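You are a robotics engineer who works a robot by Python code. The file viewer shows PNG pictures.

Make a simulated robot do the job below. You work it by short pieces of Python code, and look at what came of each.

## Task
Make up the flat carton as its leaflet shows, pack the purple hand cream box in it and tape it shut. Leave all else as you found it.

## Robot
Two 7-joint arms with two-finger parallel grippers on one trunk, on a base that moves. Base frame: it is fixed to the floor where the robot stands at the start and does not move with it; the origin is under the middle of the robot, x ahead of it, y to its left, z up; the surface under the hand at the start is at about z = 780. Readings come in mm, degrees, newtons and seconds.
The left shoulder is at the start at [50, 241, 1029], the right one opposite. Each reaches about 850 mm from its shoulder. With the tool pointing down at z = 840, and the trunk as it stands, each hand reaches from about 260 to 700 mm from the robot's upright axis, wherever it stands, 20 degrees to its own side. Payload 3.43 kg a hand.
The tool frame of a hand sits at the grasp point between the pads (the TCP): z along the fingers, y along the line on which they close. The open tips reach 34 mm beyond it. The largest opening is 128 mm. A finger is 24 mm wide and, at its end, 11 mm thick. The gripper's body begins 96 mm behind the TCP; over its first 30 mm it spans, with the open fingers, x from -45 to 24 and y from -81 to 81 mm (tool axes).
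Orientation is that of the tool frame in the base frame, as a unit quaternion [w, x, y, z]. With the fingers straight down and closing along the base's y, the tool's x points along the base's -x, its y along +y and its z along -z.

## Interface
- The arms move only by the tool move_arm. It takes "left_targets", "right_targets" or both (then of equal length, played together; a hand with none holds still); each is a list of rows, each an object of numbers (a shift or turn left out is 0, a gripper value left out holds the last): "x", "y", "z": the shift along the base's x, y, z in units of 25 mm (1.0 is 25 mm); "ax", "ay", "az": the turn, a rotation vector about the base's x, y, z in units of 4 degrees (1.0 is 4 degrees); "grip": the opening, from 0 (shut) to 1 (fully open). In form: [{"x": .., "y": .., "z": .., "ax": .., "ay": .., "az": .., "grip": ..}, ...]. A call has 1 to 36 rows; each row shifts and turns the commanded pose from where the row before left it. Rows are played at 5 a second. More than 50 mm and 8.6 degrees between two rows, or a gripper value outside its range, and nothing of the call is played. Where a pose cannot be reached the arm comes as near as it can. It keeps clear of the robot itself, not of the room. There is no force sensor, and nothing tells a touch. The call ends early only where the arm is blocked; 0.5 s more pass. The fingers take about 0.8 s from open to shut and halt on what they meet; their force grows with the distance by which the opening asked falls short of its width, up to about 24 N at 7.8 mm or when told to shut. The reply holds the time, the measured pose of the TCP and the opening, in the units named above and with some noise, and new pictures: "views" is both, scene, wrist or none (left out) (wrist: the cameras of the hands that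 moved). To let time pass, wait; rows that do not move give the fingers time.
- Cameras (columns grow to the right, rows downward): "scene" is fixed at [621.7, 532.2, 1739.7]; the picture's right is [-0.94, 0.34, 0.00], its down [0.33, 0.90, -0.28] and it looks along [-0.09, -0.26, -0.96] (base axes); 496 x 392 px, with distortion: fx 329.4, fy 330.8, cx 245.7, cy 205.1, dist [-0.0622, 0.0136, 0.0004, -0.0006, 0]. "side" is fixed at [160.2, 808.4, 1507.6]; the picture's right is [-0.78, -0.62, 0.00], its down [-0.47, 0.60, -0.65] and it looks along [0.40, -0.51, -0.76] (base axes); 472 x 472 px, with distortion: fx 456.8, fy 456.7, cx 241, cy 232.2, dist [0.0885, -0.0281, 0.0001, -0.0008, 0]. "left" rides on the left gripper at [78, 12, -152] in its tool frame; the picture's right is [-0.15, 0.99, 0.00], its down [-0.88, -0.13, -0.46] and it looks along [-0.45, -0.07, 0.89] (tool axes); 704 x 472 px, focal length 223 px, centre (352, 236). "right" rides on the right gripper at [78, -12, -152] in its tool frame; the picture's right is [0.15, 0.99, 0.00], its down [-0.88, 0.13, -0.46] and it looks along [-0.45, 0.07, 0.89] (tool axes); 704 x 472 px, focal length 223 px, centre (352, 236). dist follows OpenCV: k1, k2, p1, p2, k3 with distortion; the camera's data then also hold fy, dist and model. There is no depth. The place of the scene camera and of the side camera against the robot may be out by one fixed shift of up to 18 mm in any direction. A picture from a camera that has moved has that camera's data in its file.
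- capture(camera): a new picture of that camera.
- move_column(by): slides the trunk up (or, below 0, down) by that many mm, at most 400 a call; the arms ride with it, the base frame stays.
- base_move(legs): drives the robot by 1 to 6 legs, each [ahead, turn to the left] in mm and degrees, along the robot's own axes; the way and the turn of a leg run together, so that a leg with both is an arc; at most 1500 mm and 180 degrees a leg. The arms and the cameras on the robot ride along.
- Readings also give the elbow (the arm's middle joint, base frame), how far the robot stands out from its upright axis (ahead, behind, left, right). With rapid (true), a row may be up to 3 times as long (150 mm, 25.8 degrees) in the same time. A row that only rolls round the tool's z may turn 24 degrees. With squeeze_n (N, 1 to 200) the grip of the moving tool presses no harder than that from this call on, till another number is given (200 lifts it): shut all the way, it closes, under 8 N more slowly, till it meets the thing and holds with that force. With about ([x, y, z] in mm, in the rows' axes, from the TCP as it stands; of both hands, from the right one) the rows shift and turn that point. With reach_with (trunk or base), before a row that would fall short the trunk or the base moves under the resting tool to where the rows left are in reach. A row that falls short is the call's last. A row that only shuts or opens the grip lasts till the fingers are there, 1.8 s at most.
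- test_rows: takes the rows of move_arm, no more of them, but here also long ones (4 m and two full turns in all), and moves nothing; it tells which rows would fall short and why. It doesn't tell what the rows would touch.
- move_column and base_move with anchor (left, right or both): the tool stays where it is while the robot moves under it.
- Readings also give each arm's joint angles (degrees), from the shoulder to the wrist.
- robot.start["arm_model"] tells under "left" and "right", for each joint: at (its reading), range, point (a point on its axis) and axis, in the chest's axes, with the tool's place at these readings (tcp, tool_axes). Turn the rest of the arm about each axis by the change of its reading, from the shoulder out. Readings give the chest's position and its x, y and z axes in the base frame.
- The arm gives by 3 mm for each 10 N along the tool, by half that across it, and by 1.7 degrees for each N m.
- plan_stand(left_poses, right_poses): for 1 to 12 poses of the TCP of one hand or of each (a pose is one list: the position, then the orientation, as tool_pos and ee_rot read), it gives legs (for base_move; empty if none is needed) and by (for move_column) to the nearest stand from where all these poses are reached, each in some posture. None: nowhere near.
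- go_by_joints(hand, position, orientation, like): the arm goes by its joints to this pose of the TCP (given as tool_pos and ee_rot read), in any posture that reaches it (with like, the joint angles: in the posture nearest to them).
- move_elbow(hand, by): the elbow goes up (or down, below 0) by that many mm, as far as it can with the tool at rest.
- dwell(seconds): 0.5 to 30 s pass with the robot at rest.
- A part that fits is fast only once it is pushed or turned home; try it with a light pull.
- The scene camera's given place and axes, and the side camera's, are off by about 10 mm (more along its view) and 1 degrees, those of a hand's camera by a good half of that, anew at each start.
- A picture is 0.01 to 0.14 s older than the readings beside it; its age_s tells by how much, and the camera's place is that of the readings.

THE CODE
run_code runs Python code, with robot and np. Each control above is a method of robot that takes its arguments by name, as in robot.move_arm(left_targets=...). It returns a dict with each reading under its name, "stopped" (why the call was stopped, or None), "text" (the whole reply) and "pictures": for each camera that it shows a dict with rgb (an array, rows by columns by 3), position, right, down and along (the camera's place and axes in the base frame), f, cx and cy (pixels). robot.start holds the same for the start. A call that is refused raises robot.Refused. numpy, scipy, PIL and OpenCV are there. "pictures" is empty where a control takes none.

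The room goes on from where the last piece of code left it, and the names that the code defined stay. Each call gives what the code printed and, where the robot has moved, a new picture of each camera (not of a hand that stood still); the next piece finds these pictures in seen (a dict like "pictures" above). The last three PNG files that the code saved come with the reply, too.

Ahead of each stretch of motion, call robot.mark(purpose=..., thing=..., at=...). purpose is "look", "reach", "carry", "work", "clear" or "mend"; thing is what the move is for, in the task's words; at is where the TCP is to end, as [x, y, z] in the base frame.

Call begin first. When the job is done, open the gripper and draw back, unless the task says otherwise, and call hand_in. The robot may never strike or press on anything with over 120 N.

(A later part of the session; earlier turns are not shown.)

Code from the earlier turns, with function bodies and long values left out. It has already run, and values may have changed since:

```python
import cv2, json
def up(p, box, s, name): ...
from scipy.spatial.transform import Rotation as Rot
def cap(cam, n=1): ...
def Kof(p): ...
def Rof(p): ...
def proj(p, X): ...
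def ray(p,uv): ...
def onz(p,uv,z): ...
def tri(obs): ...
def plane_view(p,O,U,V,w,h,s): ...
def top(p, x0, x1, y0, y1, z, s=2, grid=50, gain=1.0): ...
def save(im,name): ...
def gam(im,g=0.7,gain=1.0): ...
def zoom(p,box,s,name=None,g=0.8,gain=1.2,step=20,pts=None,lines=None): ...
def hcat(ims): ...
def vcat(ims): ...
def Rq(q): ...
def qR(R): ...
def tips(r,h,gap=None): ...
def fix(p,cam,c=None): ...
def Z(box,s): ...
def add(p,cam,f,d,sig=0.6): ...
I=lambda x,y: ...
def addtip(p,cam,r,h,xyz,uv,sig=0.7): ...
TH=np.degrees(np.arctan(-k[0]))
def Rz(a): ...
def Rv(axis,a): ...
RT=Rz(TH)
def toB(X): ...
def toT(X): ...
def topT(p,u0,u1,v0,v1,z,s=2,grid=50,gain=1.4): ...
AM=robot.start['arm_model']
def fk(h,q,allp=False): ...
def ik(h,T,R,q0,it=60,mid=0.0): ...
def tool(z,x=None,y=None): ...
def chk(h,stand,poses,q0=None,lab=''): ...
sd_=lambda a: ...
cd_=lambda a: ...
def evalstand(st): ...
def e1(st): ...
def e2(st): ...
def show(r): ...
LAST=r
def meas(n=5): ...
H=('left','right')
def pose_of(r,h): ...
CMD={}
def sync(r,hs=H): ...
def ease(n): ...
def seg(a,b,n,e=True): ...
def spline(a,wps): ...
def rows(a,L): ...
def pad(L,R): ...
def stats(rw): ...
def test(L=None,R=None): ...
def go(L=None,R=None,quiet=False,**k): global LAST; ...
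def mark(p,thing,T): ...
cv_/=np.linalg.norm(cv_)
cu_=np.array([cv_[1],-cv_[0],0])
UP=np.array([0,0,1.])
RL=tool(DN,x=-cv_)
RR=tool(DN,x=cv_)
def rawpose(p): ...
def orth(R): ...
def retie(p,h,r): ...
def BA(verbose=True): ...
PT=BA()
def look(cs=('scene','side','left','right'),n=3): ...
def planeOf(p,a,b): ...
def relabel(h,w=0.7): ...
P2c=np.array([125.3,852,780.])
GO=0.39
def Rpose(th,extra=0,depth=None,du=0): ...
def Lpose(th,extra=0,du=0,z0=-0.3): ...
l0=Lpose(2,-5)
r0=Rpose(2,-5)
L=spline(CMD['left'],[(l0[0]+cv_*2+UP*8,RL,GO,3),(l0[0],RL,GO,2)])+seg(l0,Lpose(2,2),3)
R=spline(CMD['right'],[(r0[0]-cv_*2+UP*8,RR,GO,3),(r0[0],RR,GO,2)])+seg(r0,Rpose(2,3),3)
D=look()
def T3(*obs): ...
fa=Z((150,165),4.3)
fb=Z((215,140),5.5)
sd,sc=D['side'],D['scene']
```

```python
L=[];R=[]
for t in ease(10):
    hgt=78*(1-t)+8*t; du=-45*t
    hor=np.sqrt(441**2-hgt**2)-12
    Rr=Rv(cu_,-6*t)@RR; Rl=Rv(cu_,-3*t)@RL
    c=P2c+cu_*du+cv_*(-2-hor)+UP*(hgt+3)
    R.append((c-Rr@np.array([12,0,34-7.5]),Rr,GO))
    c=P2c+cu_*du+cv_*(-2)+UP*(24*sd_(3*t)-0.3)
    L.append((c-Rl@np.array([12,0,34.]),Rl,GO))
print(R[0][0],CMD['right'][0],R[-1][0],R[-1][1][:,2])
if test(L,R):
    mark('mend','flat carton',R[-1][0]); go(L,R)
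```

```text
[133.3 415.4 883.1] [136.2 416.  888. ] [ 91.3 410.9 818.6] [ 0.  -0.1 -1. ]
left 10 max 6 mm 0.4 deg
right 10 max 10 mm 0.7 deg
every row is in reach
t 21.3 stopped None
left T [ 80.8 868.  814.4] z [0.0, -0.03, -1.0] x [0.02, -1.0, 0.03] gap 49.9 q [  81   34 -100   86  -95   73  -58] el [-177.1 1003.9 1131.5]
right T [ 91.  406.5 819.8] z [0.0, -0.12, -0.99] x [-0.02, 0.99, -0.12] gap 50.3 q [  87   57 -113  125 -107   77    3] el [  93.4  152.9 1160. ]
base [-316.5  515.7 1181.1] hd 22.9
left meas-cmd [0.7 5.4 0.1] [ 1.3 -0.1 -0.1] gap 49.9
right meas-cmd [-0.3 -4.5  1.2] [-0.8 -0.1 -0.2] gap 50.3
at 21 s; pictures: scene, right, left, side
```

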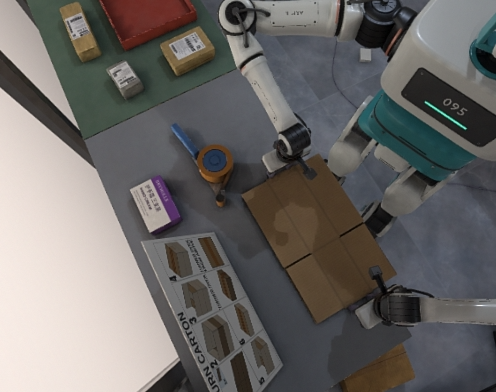

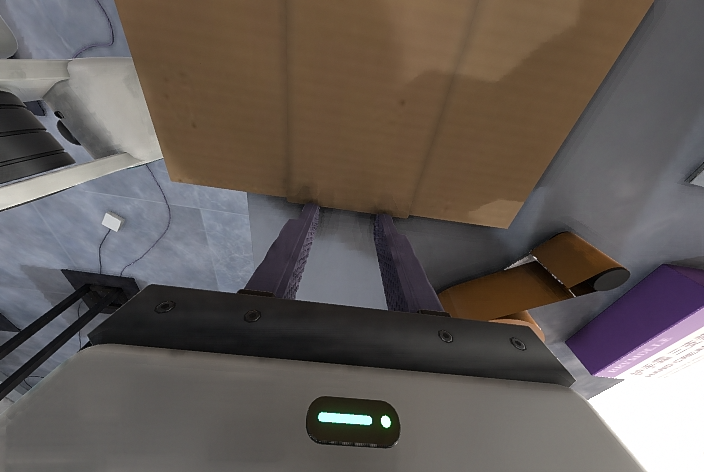

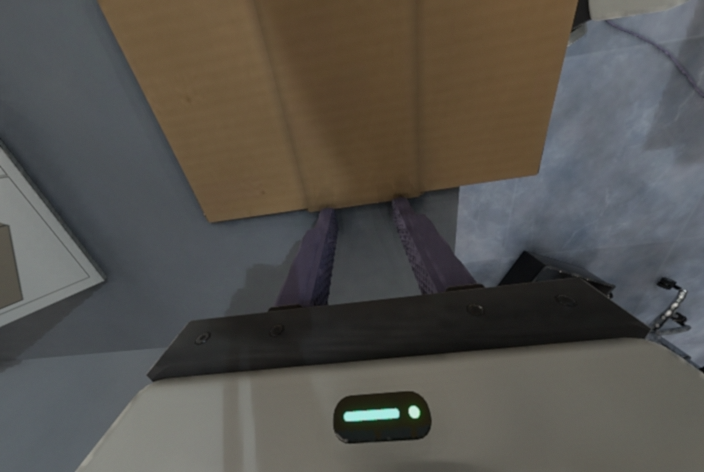

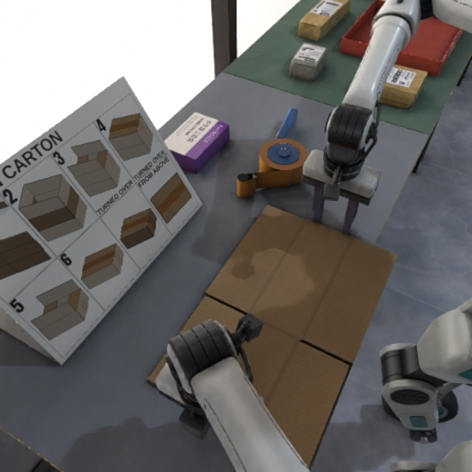

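```python
qL=np.array(LAST['left_joint angles']); qR_=np.array(LAST['right_joint angles'])
def Lh(p,yaw=0): return Rz(yaw)@tool(cu_*cd_(p)-UP*sd_(p),x=-cv_)
for st in [(-547,418,23,1180),(-520,440,20,1180),(-560,470,12,1180)]:
    print(st)
    Ls=[(p[0],p[1]) for p in seg((np.array([-149,770,880.]),RL,0),(np.array([-100,560,760.]),Lh(15),0),4)]
    chk('left',st,Ls+[([-48,566,754],Lh(15)),([-15,650,805],Lh(12)),([-15,650,850],Lh(12)),([30,720,960],Lh(0)),([120,720,1040],Lh(45))],qL)
    chk('right',st,[([75,560,822],tool([.35,.4,-.85],x=cv_)),([70,420,900],tool([.5,0,-.86],x=cv_)),([70,650,950],tool([.57,0,-.82],x=cv_))],qR_)
```

```text
(-547, 418, 23, 1180)
 left [-139.  727.  856.] err 0 [  84   37 -100  103 -110   68  -41] elbow [-424.  917. 1149.]
 left [-124.  665.  820.] err 0 [  72   34 -104  113 -152   61  -13] elbow [-424.  904. 1093.]
 left [-110.  603.  784.] err 30 [  93   -8 -147  105 -164   70   51] elbow [-293.  729. 1178.]
 left [-100.  560.  760.] err 56 [  81  -18 -147   92 -164   83   52] elbow [-291.  674. 1118.]
 left [-48 566 754] err 56 [  80  -18 -147   81 -164   73   49] elbow [-292.  675. 1114.]
 left [-15 650 805] err 68 [  90  -10 -147   86 -164   69   49] elbow [-291.  721. 1163.]
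 left [-15 650 850] err 59 [  97   -9 -147   94 -164   70   52] elbow [-292.  725. 1202.]
 left [ 30 720 960] err 76 [ 109   -3 -147   95 -164   68   54] elbow [-310.  749. 1265.]
 left [ 120  720 1040] err 0 [ 101   10 -106   58  -98   44  -55] elbow [-330.  813. 1233.]
 right [ 75 560 822] err 0 [  78   30 -100   79 -117   44  -11] elbow [-103.  197. 1116.]
 right [ 70 420 900] err 0 [  91   42 -105  101 -123   74    0] elbow [-107.  135. 1178.]
 right [ 70 650 950] err 0 [  91   -1 -101   57 -118   78   -4] elbow [-132.  360. 1184.]
(-520, 440, 20, 1180)
 left [-139.  727.  856.] err 0 [  84   42 -101  113 -114   69  -32] elbow [-393.  947. 1151.]
 left [-124.  665.  820.] err 0 [  71   37 -106  121 -156   67   -6] elbow [-383.  926. 1090.]
 left [-110.  603.  784.] err 27 [  91   -8 -147  111 -164   79   54] elbow [-250.  736. 1167.]
 left [-100.  560.  760.] err 52 [  79  -18 -147   97 -164   91   54] elbow [-254.  681. 1107.]
 left [-48 566 754] err 52 [  79  -17 -147   87 -164   81   51] elbow [-253.  684. 1109.]
 left [-15 650 805] err 65 [  90   -9 -147   94 -164   78   52] elbow [-249.  734. 1162.]
 left [-15 650 850] err 55 [  97   -8 -147  101 -164   79   55] elbow [-250.  737. 1200.]
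 left [ 30 720 960] err 73 [ 110   -2 -147  104 -164   78   56] elbow [-270.  766. 1270.]
 left [ 120  720 1040] err 0 [ 105   18 -109   74 -106   46  -40] elbow [-308.  858. 1250.]
 right [ 75 560 822] err 0 [  77   30 -100   85 -121   46   -8] elbow [ -89.  192. 1115.]
 right [ 70 420 900] err 0 [  90   42 -104  106 -125   76    1] elbow [ -96.  132. 1176.]
 right [ 70 650 950] err 0 [  93    0 -101   66 -118   80    1] elbow [-107.  356. 1190.]
(-560, 470, 12, 1180)
 left [-139.  727.  856.] err 0 [  84   44 -101  112 -114   70  -27] elbow [-373.  962. 1152.]
 left [-124.  665.  820.] err 0 [  73   37 -106  119 -155   70    0] elbow [-356.  934. 1097.]
 left [-110.  603.  784.] err 17 [  89   -5 -147  108 -164   80   55] elbow [-253.  745. 1160.]
 left [-100.  560.  760.] err 40 [  77  -15 -147   92 -164   91   55] elbow [-263.  687. 1098.]
 left [-48 566 754] err 41 [  77  -14 -147   82 -164   81   53] elbow [-263.  691. 1099.]
 left [-15 650 805] err 56 [  88   -5 -147   91 -164   79   53] elbow [-253.  743. 1151.]
 left [-15 650 850] err 46 [  95   -4 -147   98 -164   80   55] elbow [-253.  750. 1190.]
 left [ 30 720 960] err 66 [ 108    3 -147  102 -164   79   55] elbow [-269.  786. 1260.]
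 left [ 120  720 1040] err 0 [ 104   22 -108   73 -108   48  -38] elbow [-301.  872. 1245.]
 right [ 75 560 822] err 0 [  77   20  -99   68 -107   42  -28] elbow [-159.  222. 1110.]
 right [ 70 420 900] err 0 [  92   33 -106   91 -120   67  -10] elbow [-164.  154. 1183.]
 right [ 70 650 950] err 0 [  91   -9 -101   51 -116   73  -12] elbow [-179.  375. 1183.]
at 21 s; pictures: none, as the robot has not moved
```

```python
rng=np.random.default_rng(0)
def postures(h,stand,T,R,n=40,show_=True):
    u,v,hd,zc=stand; Rc=Rz(hd); lo,hi=np.array(AM[h]['range']).T; out=[]
    for i in range(n):
        q,e=ik(h,Rc.T@(np.array(T,float)-[u,v,zc]),Rc.T@R,lo+(hi-lo)*(0.15+0.7*rng.random(7)),it=50)
        if e<2:
            out.append((np.min(np.minimum(q-lo,hi-q)),q,Rc@fk(h,q,True)[2][3]+[u,v,zc]))
    out.sort(key=lambda o:(np.sign(o[1][5]),o[1][2]))
    if show_:
        for m,q,el in out:
            if m>3: print('  ',np.round(q).astype(int),np.round(el))
    return out
st=(-547,418,23,1180)
for T,Rm in [([-48,566,754],Lh(15,-15)),([30,720,960],Lh(0))]:
    print(T); postures('left',st,T,Rm)
```

```text
[-48, 566, 754]
   [  63   12 -128   81  -43  -53 -137] [-368.  807. 1028.]
   [  62   12 -127   81  -44  -53 -137] [-371.  809. 1026.]
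   [  56   16 -117   81  -48  -47 -144] [-397.  818. 1001.]
   [  55   16 -116   81  -48  -47 -144] [-398.  818. 1001.]
   [  42   20  -96   81  -54  -37 -157] [-446.  817.  957.]
   [ 17  14 -59  81 -52 -16 169] [-527.  755.  892.]
   [  9   8 -45  81 -27  -9 131] [-549.  713.  878.]
   [  7   6 -41  81  -8  -8 107] [-554.  697.  874.]
   [ -3 -12 -16  81  56 -20  18] [-563.  598.  877.]
   [ 37  20 -88  81 124  33  18] [-464.  810.  942.]
   [  8   7 -43  81 160   8 -58] [-551.  707.  876.]
   [   4    2  -35   81 -160    8 -106] [-559.  676.  872.]
   [   4    2  -35   81 -159    8 -107] [-560.  675.  872.]
   [   0   -6  -24   81 -131   14 -147] [-565.  631.  872.]
[30, 720, 960]
   [  92   19 -137   93  -30  -64 -126] [-356.  858. 1177.]
   [  91   21 -135   93  -31  -63 -128] [-361.  863. 1170.]
   [  89   22 -132   93  -32  -62 -131] [-367.  869. 1161.]
   [  76   29 -113   93  -38  -54 -144] [-401.  890. 1107.]
   [  68   32 -101   93  -41  -49 -152] [-419.  893. 1074.]
   [  59   32  -89   93  -42  -44 -160] [-438.  888. 1040.]
   [  56   32  -85   93  -42  -42 -162] [-443.  885. 1030.]
   [ 22  12 -33  93 -19 -19 129] [-497.  762.  903.]
   [ 22  12 -32  93 -18 -19 128] [-497.  760.  903.]
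   [ 20  10 -29  93 -12 -18 119] [-498.  746.  898.]
   [ 16   0 -19  93  11 -18  85] [-497.  696.  888.]
   [ 14  -8 -10  93  28 -21  59] [-491.  652.  888.]
   [ 13 -14  -5  93  35 -24  45] [-484.  623.  892.]
   [ 13 -15  -3  93  36 -25  42] [-483.  617.  894.]
   [ 13 -18  -1  93  38 -26  38] [-479.  605.  897.]
   [ 13 -18   0  93  38 -27  36] [-478.  602.  898.]
   [ 45  30 -69  93 138  35   5] [-464.  865.  988.]
   [ 43  29 -66  93 138  34   2] [-468.  860.  980.]
   [ 42  29 -65  93 138  33   1] [-470.  857.  976.]
   [ 34  25 -54  93 141  28 -11] [-482.  833.  948.]
   [  14  -10   -8   93 -150   22 -126] [-489.  642.  889.]
at 21 s; pictures: none, as the robot has not moved
```

```python
cl,cr=CMD['left'],CMD['right']
L=spline(cl,[(cl[0]+cv_*12+UP*1,cl[1],GO,2),(cl[0]+cv_*18+UP*80,RL,0.0,4)])
R=spline(cr,[(cr[0]-cv_*12,cr[1],GO,2),(cr[0]-cv_*10+UP*80,RR,0.0,4)])
mark('clear','flat carton',R[-1][0]); go(L,R)
mark('reach','flat carton',[75,560,822])
r=robot.base_move(legs=[[-250,0]]); LAST=r; show(r); sync(r)
```

```text
t 22.9 stopped None
left T [ 79.6 881.7 894.4] z [0.0, 0.0, -1.0] x [0.03, -1.0, -0.0] gap 0.0 q [ 89  36 -97  90 -91  82 -58] el [-185.2 1014.9 1170.8]
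right T [ 91.8 400.  899.9] z [-0.0, 0.0, -1.0] x [-0.02, 1.0, 0.0] gap 0.0 q [  95   68 -105  132  -96   81   -4] el [  57.6  106.6 1188.4]
base [-316.5  515.7 1181.1] hd 22.9
left meas-cmd [0.1 1.  0.1] [ 0.2 -0.   0.3] gap 0.0
right meas-cmd [ 0.3 -1.   1.3] [ 0.1  0.1 -0.1] gap 0.0
t 24.5 stopped None
left T [-149.9  784.3  896.7] z [0.0, 0.0, -1.0] x [0.03, -1.0, -0.0] gap 0.0 q [ 89  36 -97  90 -91  82 -58] el [-416.3  917.6 1171.1]
right T [-137.9  303.3  900.2] z [0.0, -0.0, -1.0] x [-0.03, 1.0, -0.0] gap 0.0 q [  95   68 -105  132  -96   81   -4] el [-171.2    9.3 1187.4]
base [-538.2  417.2 1179. ] hd 23.3
at 25 s; pictures: scene, right, left, side
```

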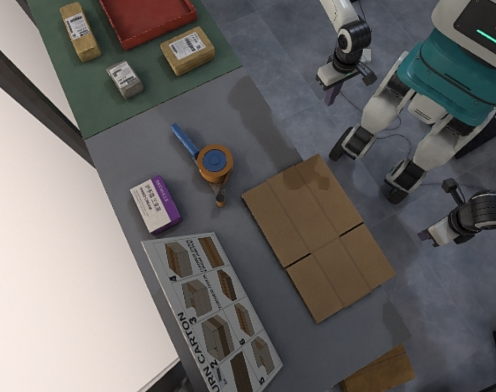

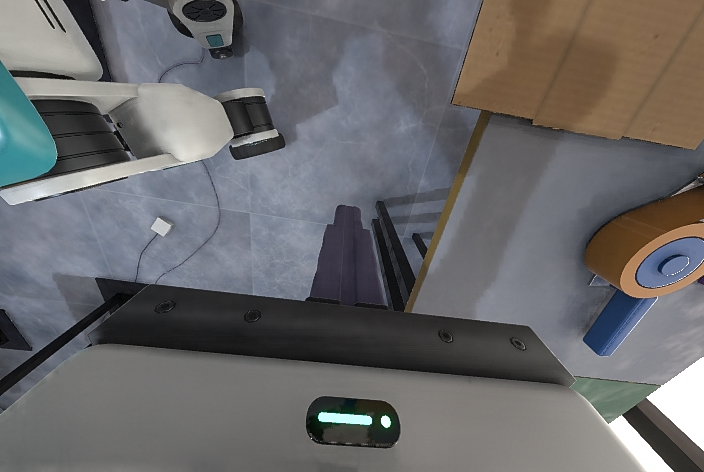

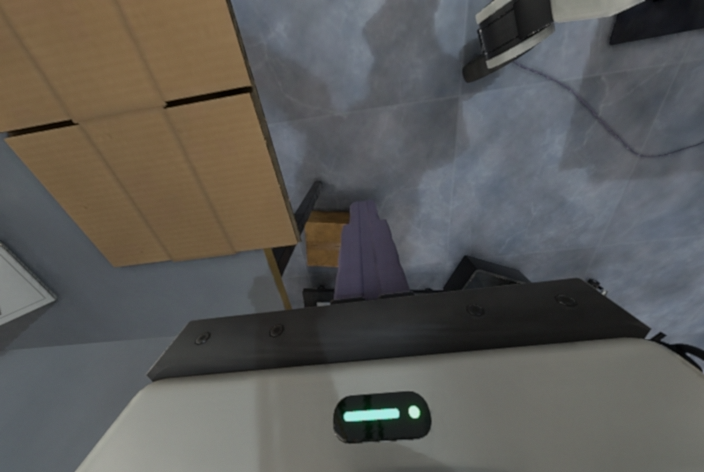

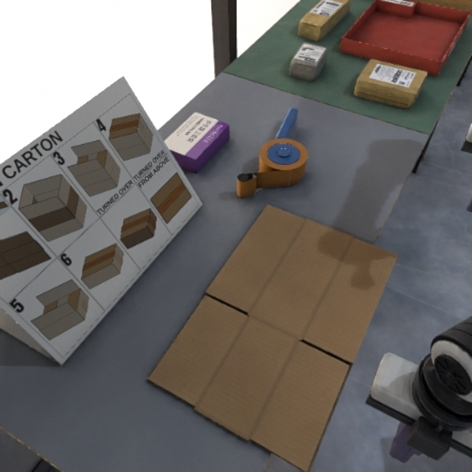

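```python
E=look()
def stand(r=None):
    r=r or LAST; c=toT(r['chest position']); ax=np.array(r['chest axes'])[0]
    return (c[0],c[1],np.degrees(np.arctan2(ax[1],ax[0]))-TH,c[2])
def fkT(h,q,st=None):
    u,v,hd,zc=st or stand(); Rc=Rz(hd); T,Rm,P,_=fk(h,q,True)
    return Rc@T+[u,v,zc],Rc@Rm,P@Rc.T+[u,v,zc]
def ikT(h,T,Rm,q0,st=None,mid=0.0):
    u,v,hd,zc=st or stand(); Rc=Rz(hd)
    return ik(h,Rc.T@(np.array(T,float)-[u,v,zc]),Rc.T@Rm,q0,mid=mid)
print(stand(),fkT('left',LAST['left_joint angles'])[0])
q1,e=ikT('left',[-110,578,790],Lh(15,-12),[60,14,-122,81,-45,-50,-140]); print(q1,e)
q0=np.array(LAST['left_joint angles'])
for t in np.linspace(0,1,6):
    T,Rm,P=fkT('left',q0+(q1-q0)*t); print(T,T+34*Rm[:,2],P[5])
save(vcat([topT(E['scene'],-80,260,380,900,790,2,gain=1.6),topT(E['side'],-80,260,380,900,790,2,gain=1.6)]),'a.png')
zoom(E['left'],(100,0,330,280),4.5,'b.png',gain=1.8)
zoom(E['right'],(400,0,704,300),4,'c.png');
```

```text
(np.float64(-543.4495116206315), np.float64(417.46137956985916), np.float64(23.04097213916087), np.float64(1178.9999999999998)) [-150.8  782.8  894.1]
[  60.9   22.9 -124.1  101.   -42.1  -62.3 -149.9] 5.052926706364864e-06
[-150.8  782.8  894.1] [-150.8  782.9  860.1] [-151.   782.1 1130.1]
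[-126.8  658.9  843.9] [-121.3  645.9  813. ] [-165.4  749.6 1058.3]
[-111.3  563.1  832.6] [-99.6 541.  809.6] [-192.6  716.3  992.7]
[-95.3 518.8 833.8] [-75.7 495.1 819.1] [-231.1  682.9  935.3]
[-88.1 528.5 821.4] [-60.6 510.9 811.9] [-279.   650.4  887.7]
[-110.  578.  790.] [-77.7 572.  781.2] [-334.1  619.7  851.1]
at 25 s; pictures: a.png, b.png, c.png
```

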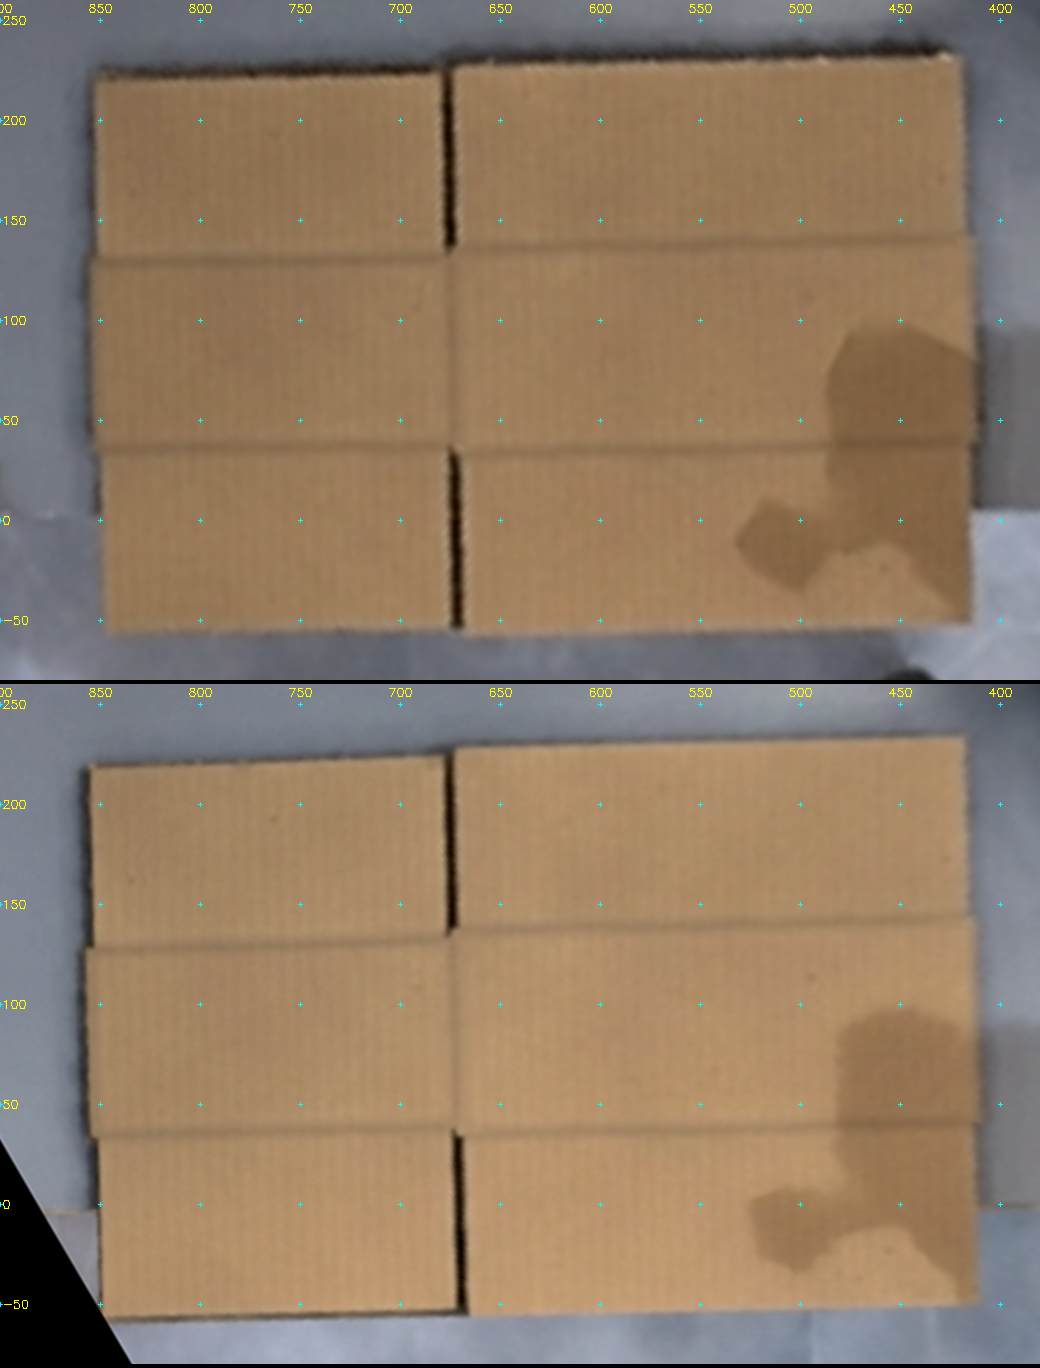

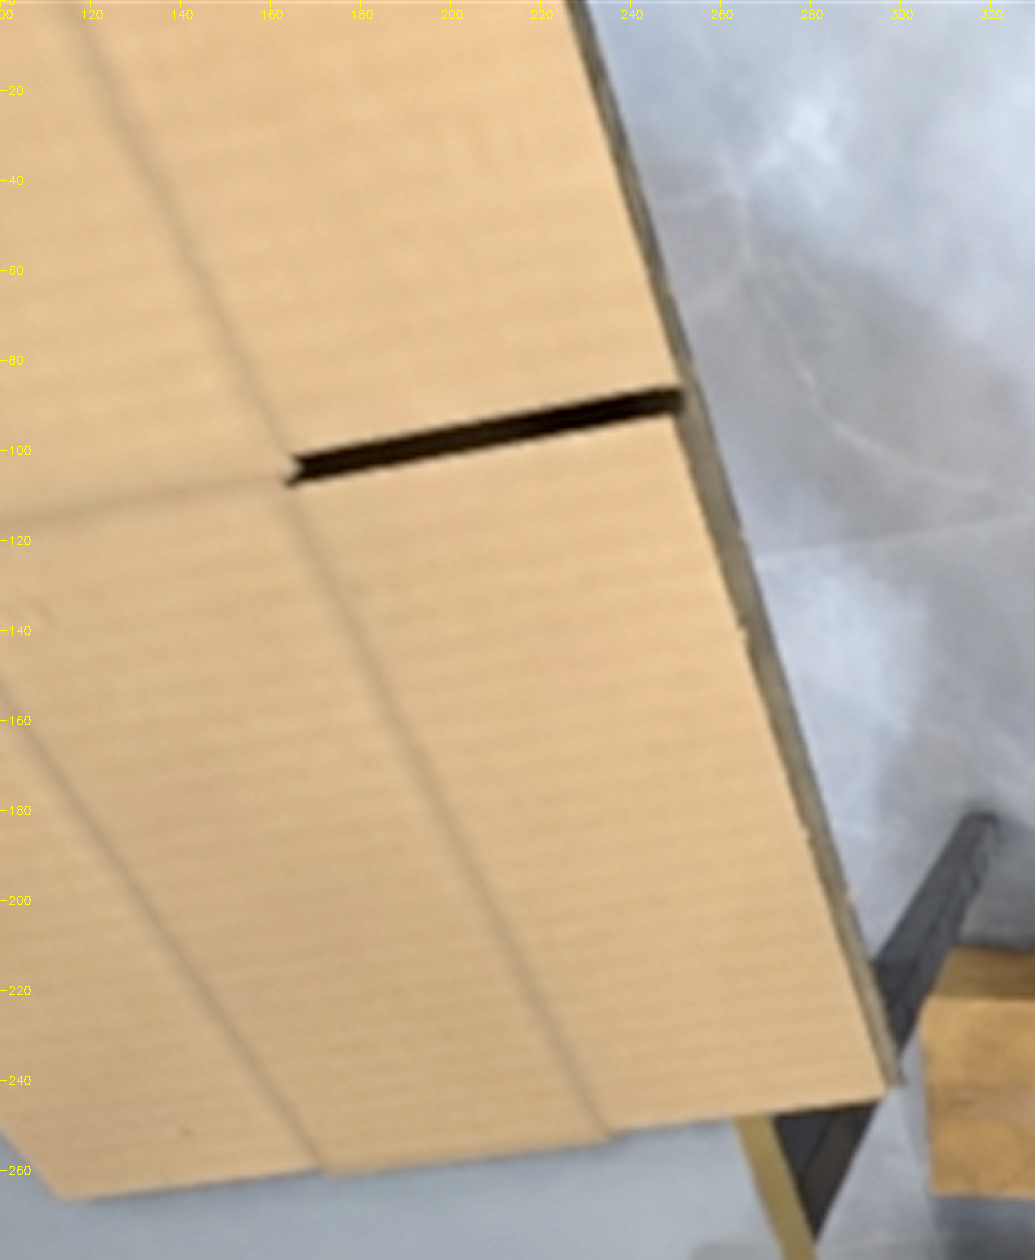

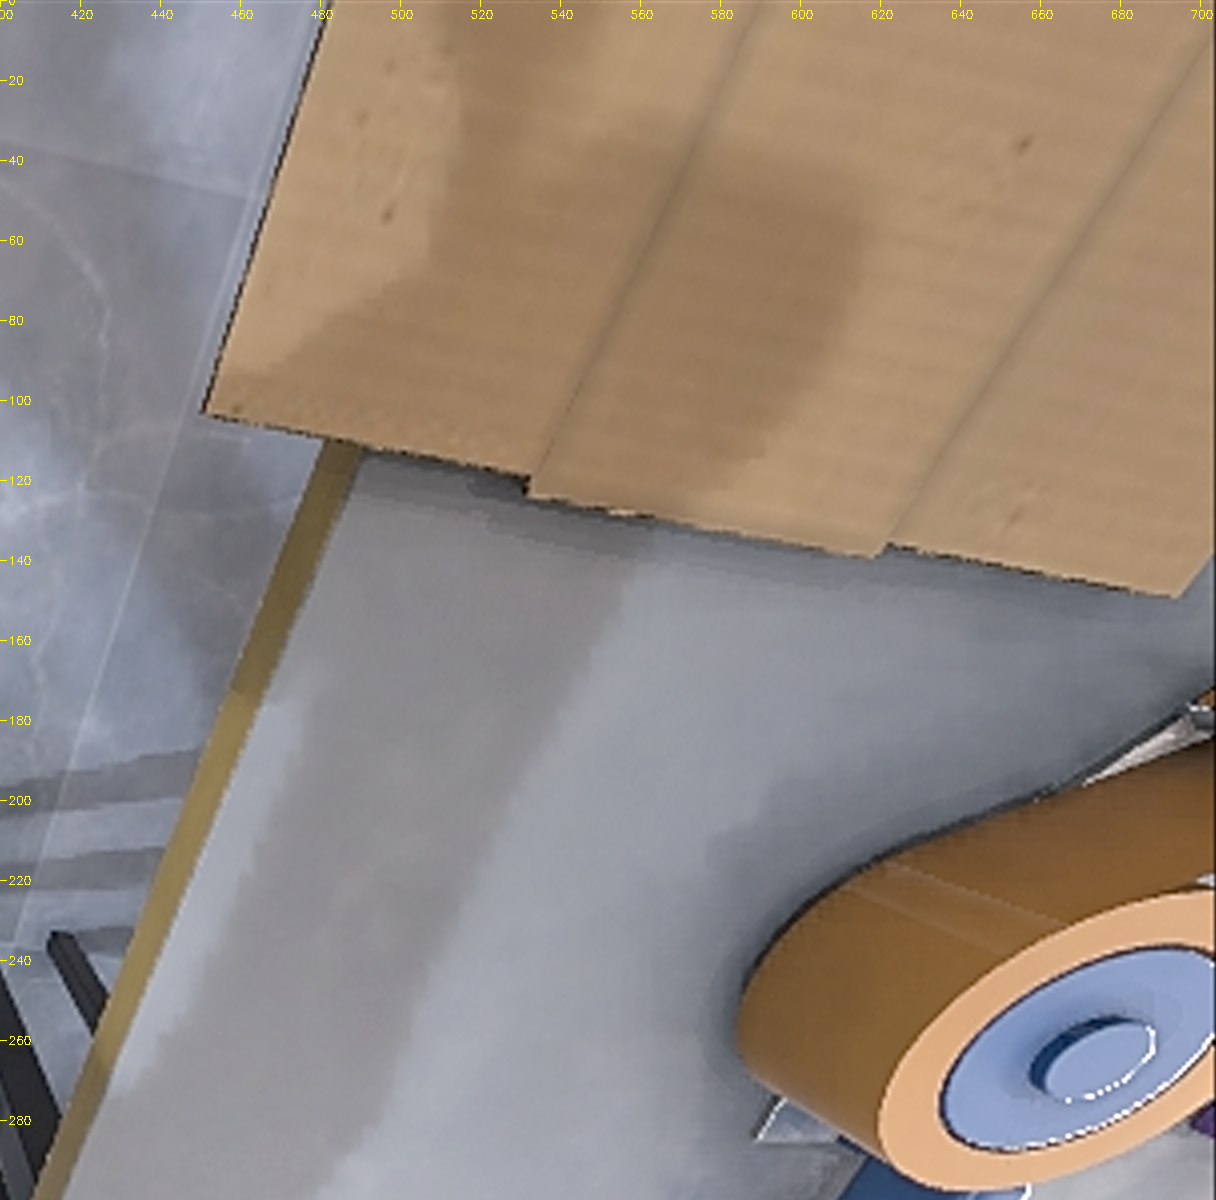

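```python
def gj(h,T,Rm,like):
    global LAST
    r=robot.go_by_joints(hand=h,position=[float(x) for x in toB(T)],orientation=[float(x) for x in qR(RT@Rm)],like=[float(x) for x in like])
    LAST=r; CMD[h]=(np.array(T,float),Rm,CMD[h][2]); show(r)
    Tm,Rr=pose_of(r,h); print(h,'meas-cmd',Tm-T,np.degrees(Rot.from_matrix(Rr@Rm.T).as_rotvec()))
    return r
Tp=np.array([-135,582,775.]); Rp=Lh(15,-10)
q1,e=ikT('left',Tp,Rp,[62,18,-126,101,-42,-62,-148]); print(q1,e)
for t in np.linspace(0,1,6):
    T,Rm,P=fkT('left',q0+(q1-q0)*t); print(T+34*Rm[:,2])
mark('reach','flaps of the flat carton',Tp)
gj('left',Tp,Rp,q1)
F=look(('left',))
zoom(F['left'],(150,0,560,340),3.3,'a.png',gain=1.6);
```

```text
[  59.1   22.5 -127.6  101.8  -43.5  -68.1 -148.3] 3.7156036859855915e-05
[-150.8  782.9  860.1]
[-122.7  643.6  807.3]
[-104.2  537.7  799.9]
[-84.8 493.2 806.1]
[-76.2 512.4 796.1]
[-102.5  577.1  766.2]
t 28.5 stopped None
left T [-135.7  582.3  775.2] z [0.95, -0.14, -0.26] x [-0.15, -0.99, -0.0] gap 0.0 q [  57   23 -126  102  -44  -67 -150] el [-412.6  855.8 1013.2]
right T [-137.1  304.3  900.9] z [-0.0, -0.0, -1.0] x [-0.03, 1.0, -0.0] gap 0.0 q [  95   68 -105  132  -96   81   -4] el [-171.2    9.3 1187.4]
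base [-538.6  417.  1181.1] hd 23.3
left meas-cmd [-0.7  0.3  0.2] [0.3 0.2 0.2]
at 28 s; pictures: scene, left, side, a.png
```

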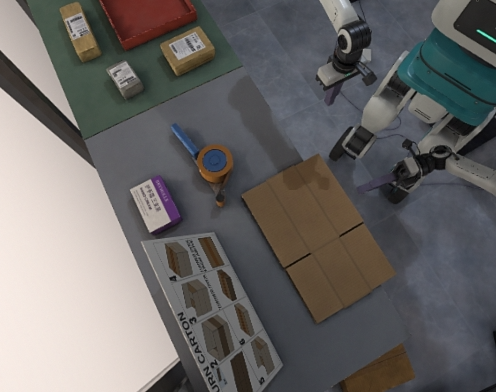

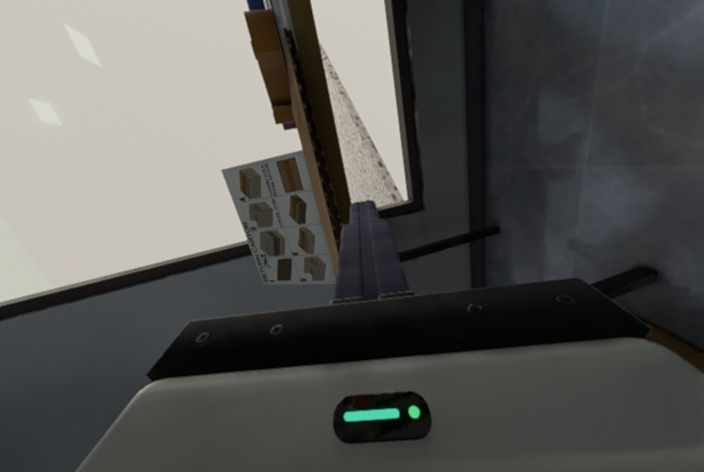

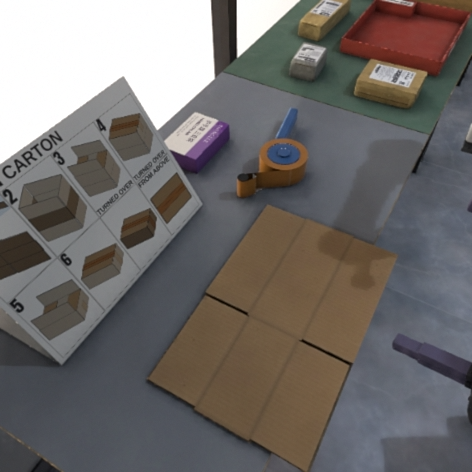

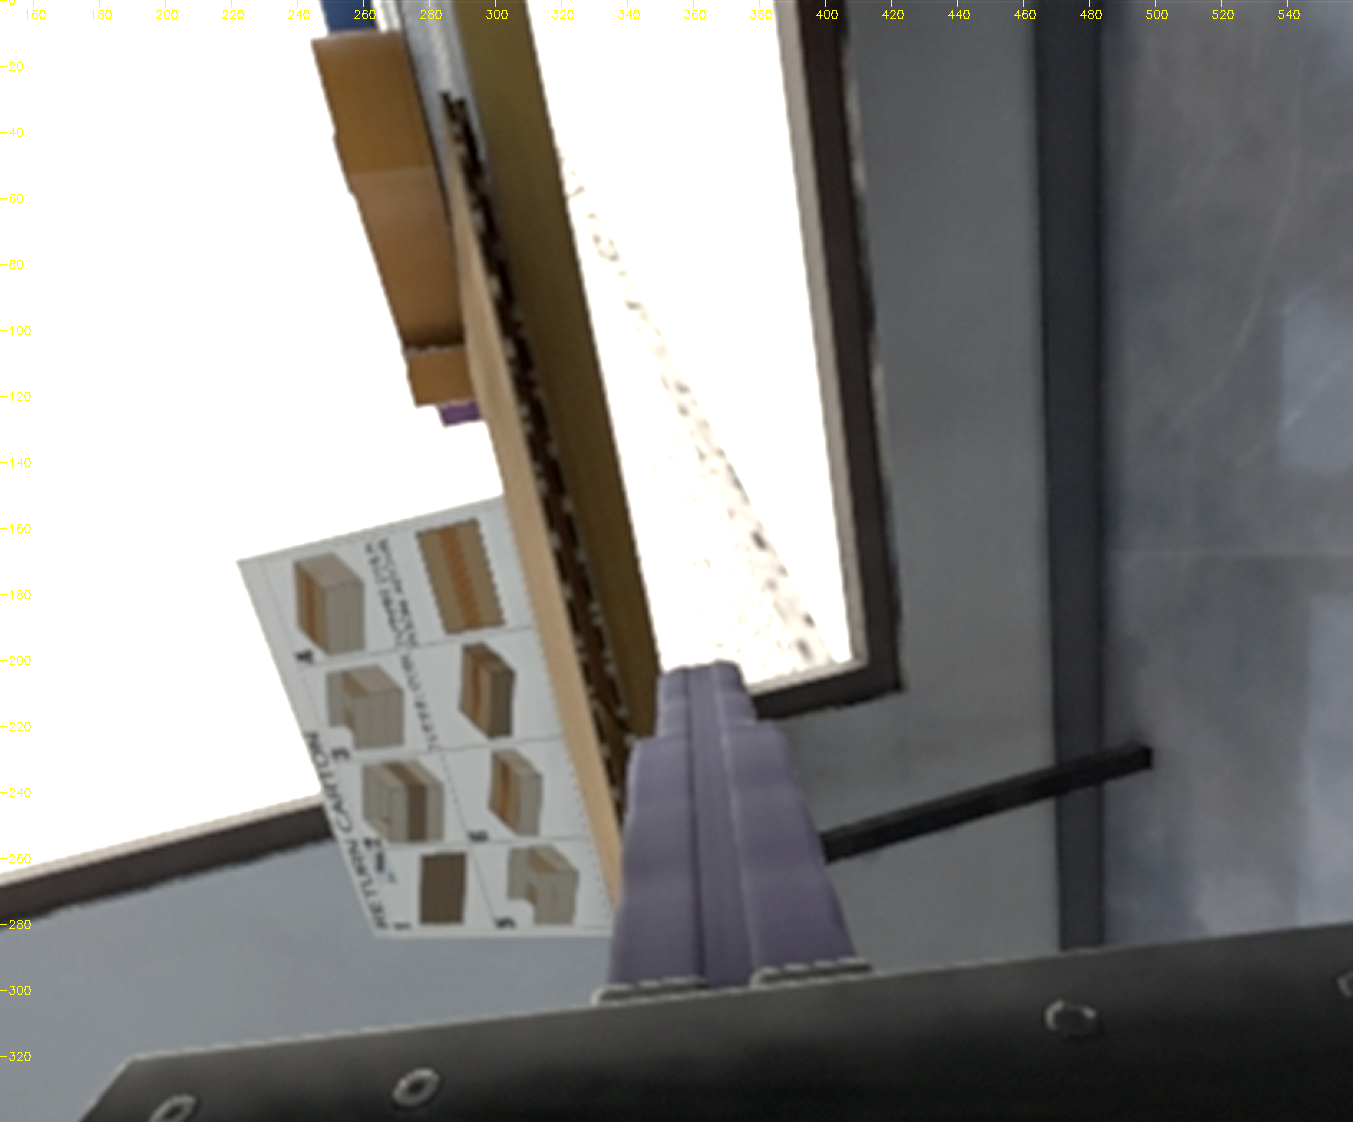

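```python
def frontT(p,u,v0,v1,z0,z1,s=3,gv=20,gz=10,gain=1.6,g_=0.8):
    im=gam(plane_view(p,toB([u,v1,z1]),-RT[:,1],[0,0,-1],v1-v0,z1-z0,s),g_,gain).copy()
    for z in range(int(np.ceil(z0/gz)*gz),int(z1)+1,gz):
        r=int((z1-z)*s); cv2.putText(im,str(z),(2,r+4),0,0.4,(255,255,0),1)
        for y in range(int(np.ceil(v0/gv)*gv),int(v1)+1,gv):
            c=int((v1-y)*s); cv2.drawMarker(im,(c,r),(0,255,255),cv2.MARKER_CROSS,3,1)
    for y in range(int(np.ceil(v0/gv)*gv),int(v1)+1,gv):
        c=int((v1-y)*s); cv2.putText(im,str(y),(c-12,12),0,0.4,(255,255,0),1)
    return im
F=look(('left',),8)
save(vcat([frontT(F['left'],-53,400,680,750,820,5,gain=2.2,g_=.6),frontT(F['left'],1,400,680,740,810,5,gain=2.2,g_=.6)]),'a.png')
TRp,BRp,BLp=PT['lTR'],PT['lBR'],PT['lBL']
U=(BRp-BLp); w=np.linalg.norm(U); U/=w; V=BRp-TRp; h=np.linalg.norm(V); V/=h
save(gam(plane_view(F['left'],BLp-V*h,U,V,w,h,3),0.8,1.6),'b.png')
```

```text
at 28 s; pictures: a.png, b.png
```

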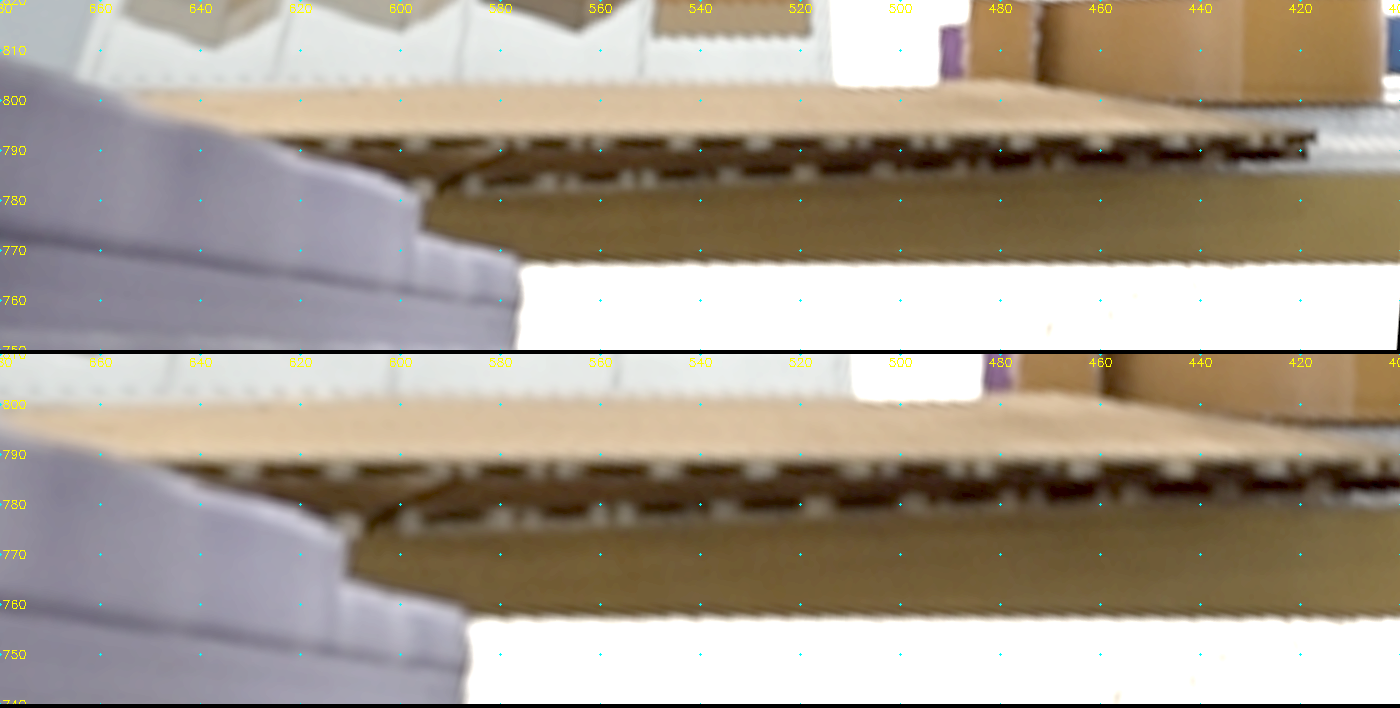

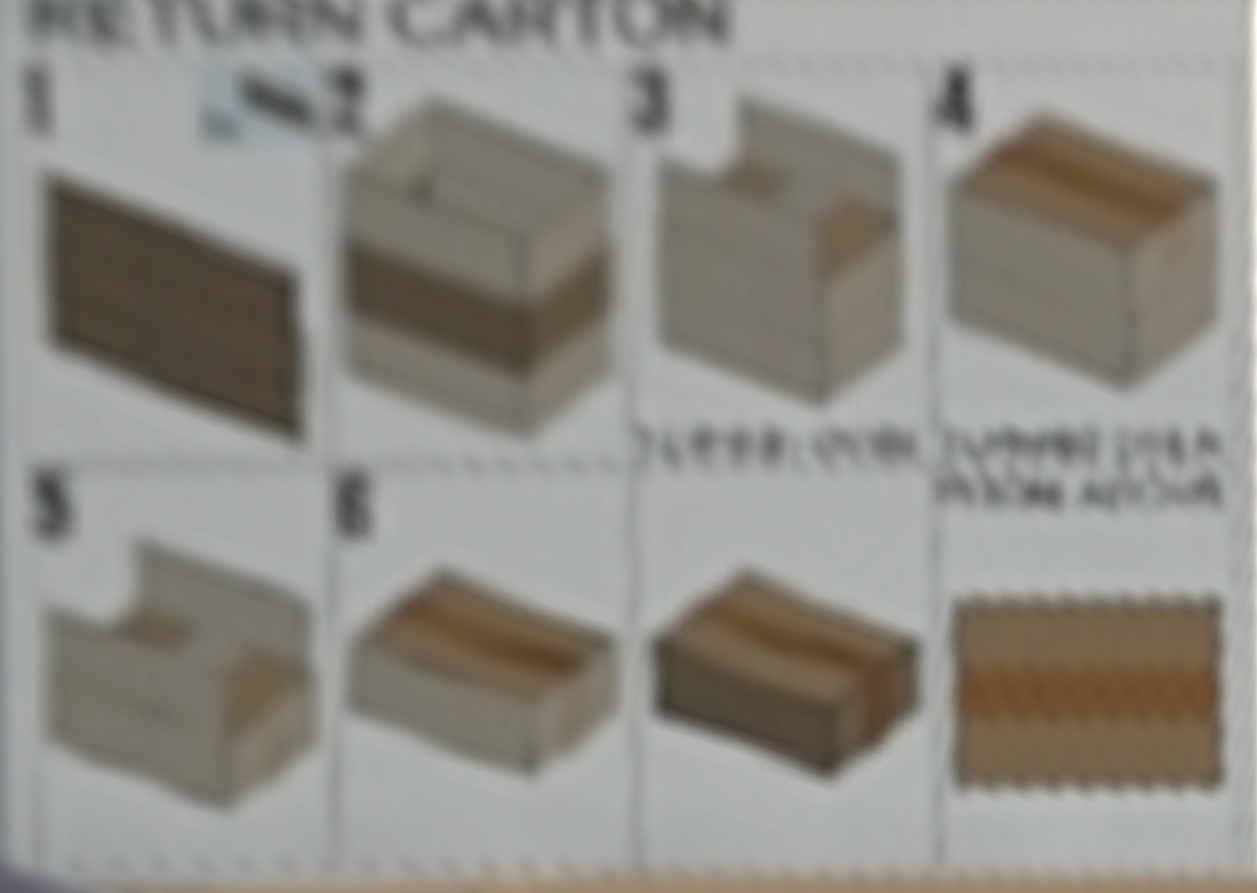

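```python
TIPC=np.array([[x,y,34.] for x in (-11.5,11.5) for y in (-9,9)])
def tipdown(P,Rm,gap=0):
    """TCP such that the tip's centre is over P[:2] and its lowest corner at height P[2]"""
    c=TIPC+np.array([[0,np.sign(t[1])*gap/2,0] for t in TIPC])
    T=np.array(P,float)-34*Rm[:,2]; T[2]=P[2]-min((c@Rm.T)[:,2]); return T
def attip(P,Rm): return np.array(P,float)-34*Rm[:,2]
Rr=tool([.33,.36,-.87],x=cv_)
R=spline(CMD['right'],[(tipdown([20,490,850],Rr),Rr,0,7),(tipdown([78,560,805],Rr),Rr,0,4),(tipdown([78,560,786],Rr),Rr,0,3)])
Rp=Lh(15,-10)
L=[CMD['left']]*7+spline(CMD['left'],[(attip([-65,566,747],Rp),Rp,0,3),(attip([-17,558,746],Rp),Rp,0,4)])
L+=spline(L[-1],[(attip([-16,558,790],Rp),Rp,0,4),(attip([-8,558,820],Rp),Rp,0,4)])
if test(L,R):
    mark('work','flaps of the flat carton',L[-1][0]); go(L,R)
```

```text
left 22 max 16 mm 0.0 deg
right 22 max 38 mm 6.7 deg
every row is in reach
t 33.2 stopped None
left T [-44.5 564.9 820.4] z [0.95, -0.14, -0.29] x [-0.15, -0.99, 0.0] gap 0.0 q [  66   16 -119   95  -29  -58 -154] el [-367.3  832.3 1046.9]
right T [ 69.6 549.7 840.6] z [0.34, 0.37, -0.86] x [-0.16, 0.93, 0.33] gap 0.0 q [  81   32 -101   83 -116   48   -9] el [ -94.7  189.9 1129.6]
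base [-538.7  417.  1180.4] hd 23.3
left meas-cmd [-4.   2.  -8.4] [0.2 1.7 0.1] gap 0.0
right meas-cmd [ 2.9  2.  17.9] [ 0.5 -1.   0.1] gap 0.0
at 33 s; pictures: scene, right, left, side
```

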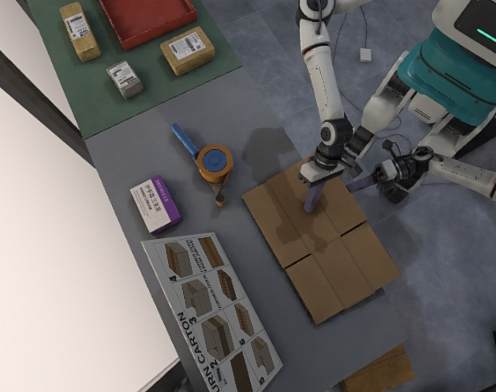

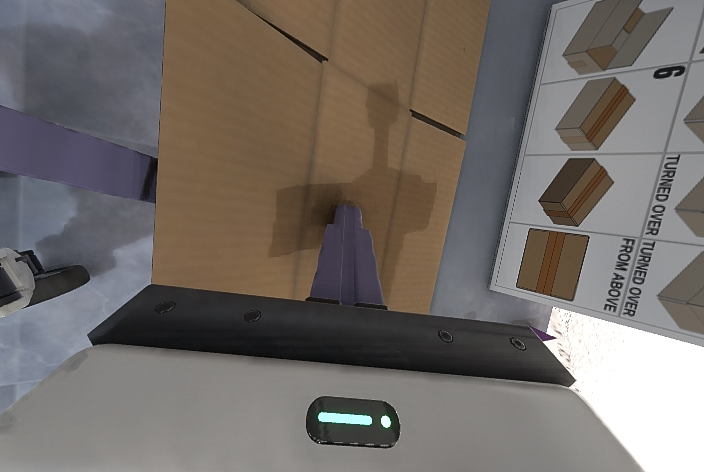

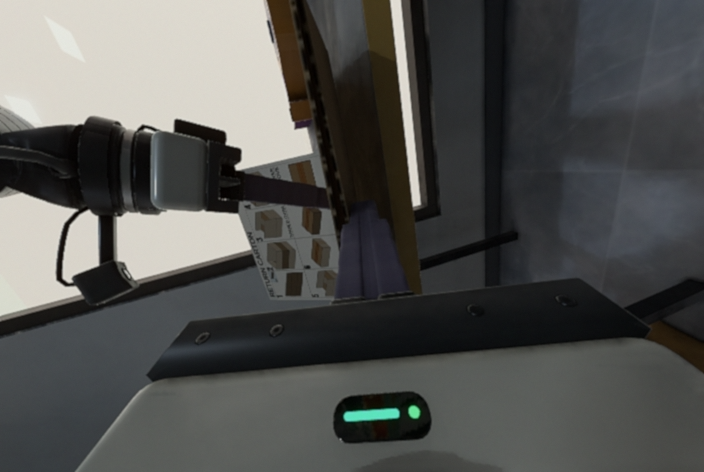

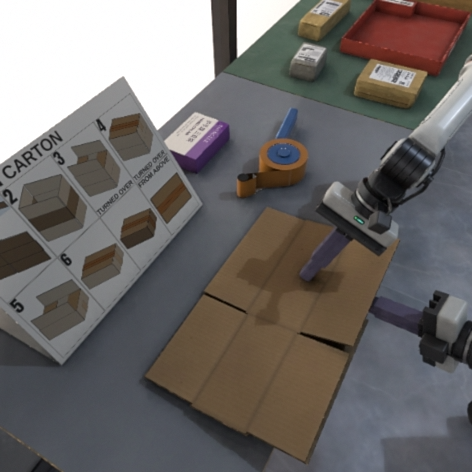

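```python
G=look(n=5)
save(vcat([frontT(G['left'],-50,400,700,740,870,4.5,gain=2.5,g_=.55)]),'a.png')
zoom(G['side'],(130,190,420,472),4,'b.png')
zoom(G['scene'],(230,140,420,340),5,'c.png',step=10);
```

```text
at 33 s; pictures: a.png, b.png, c.png
```

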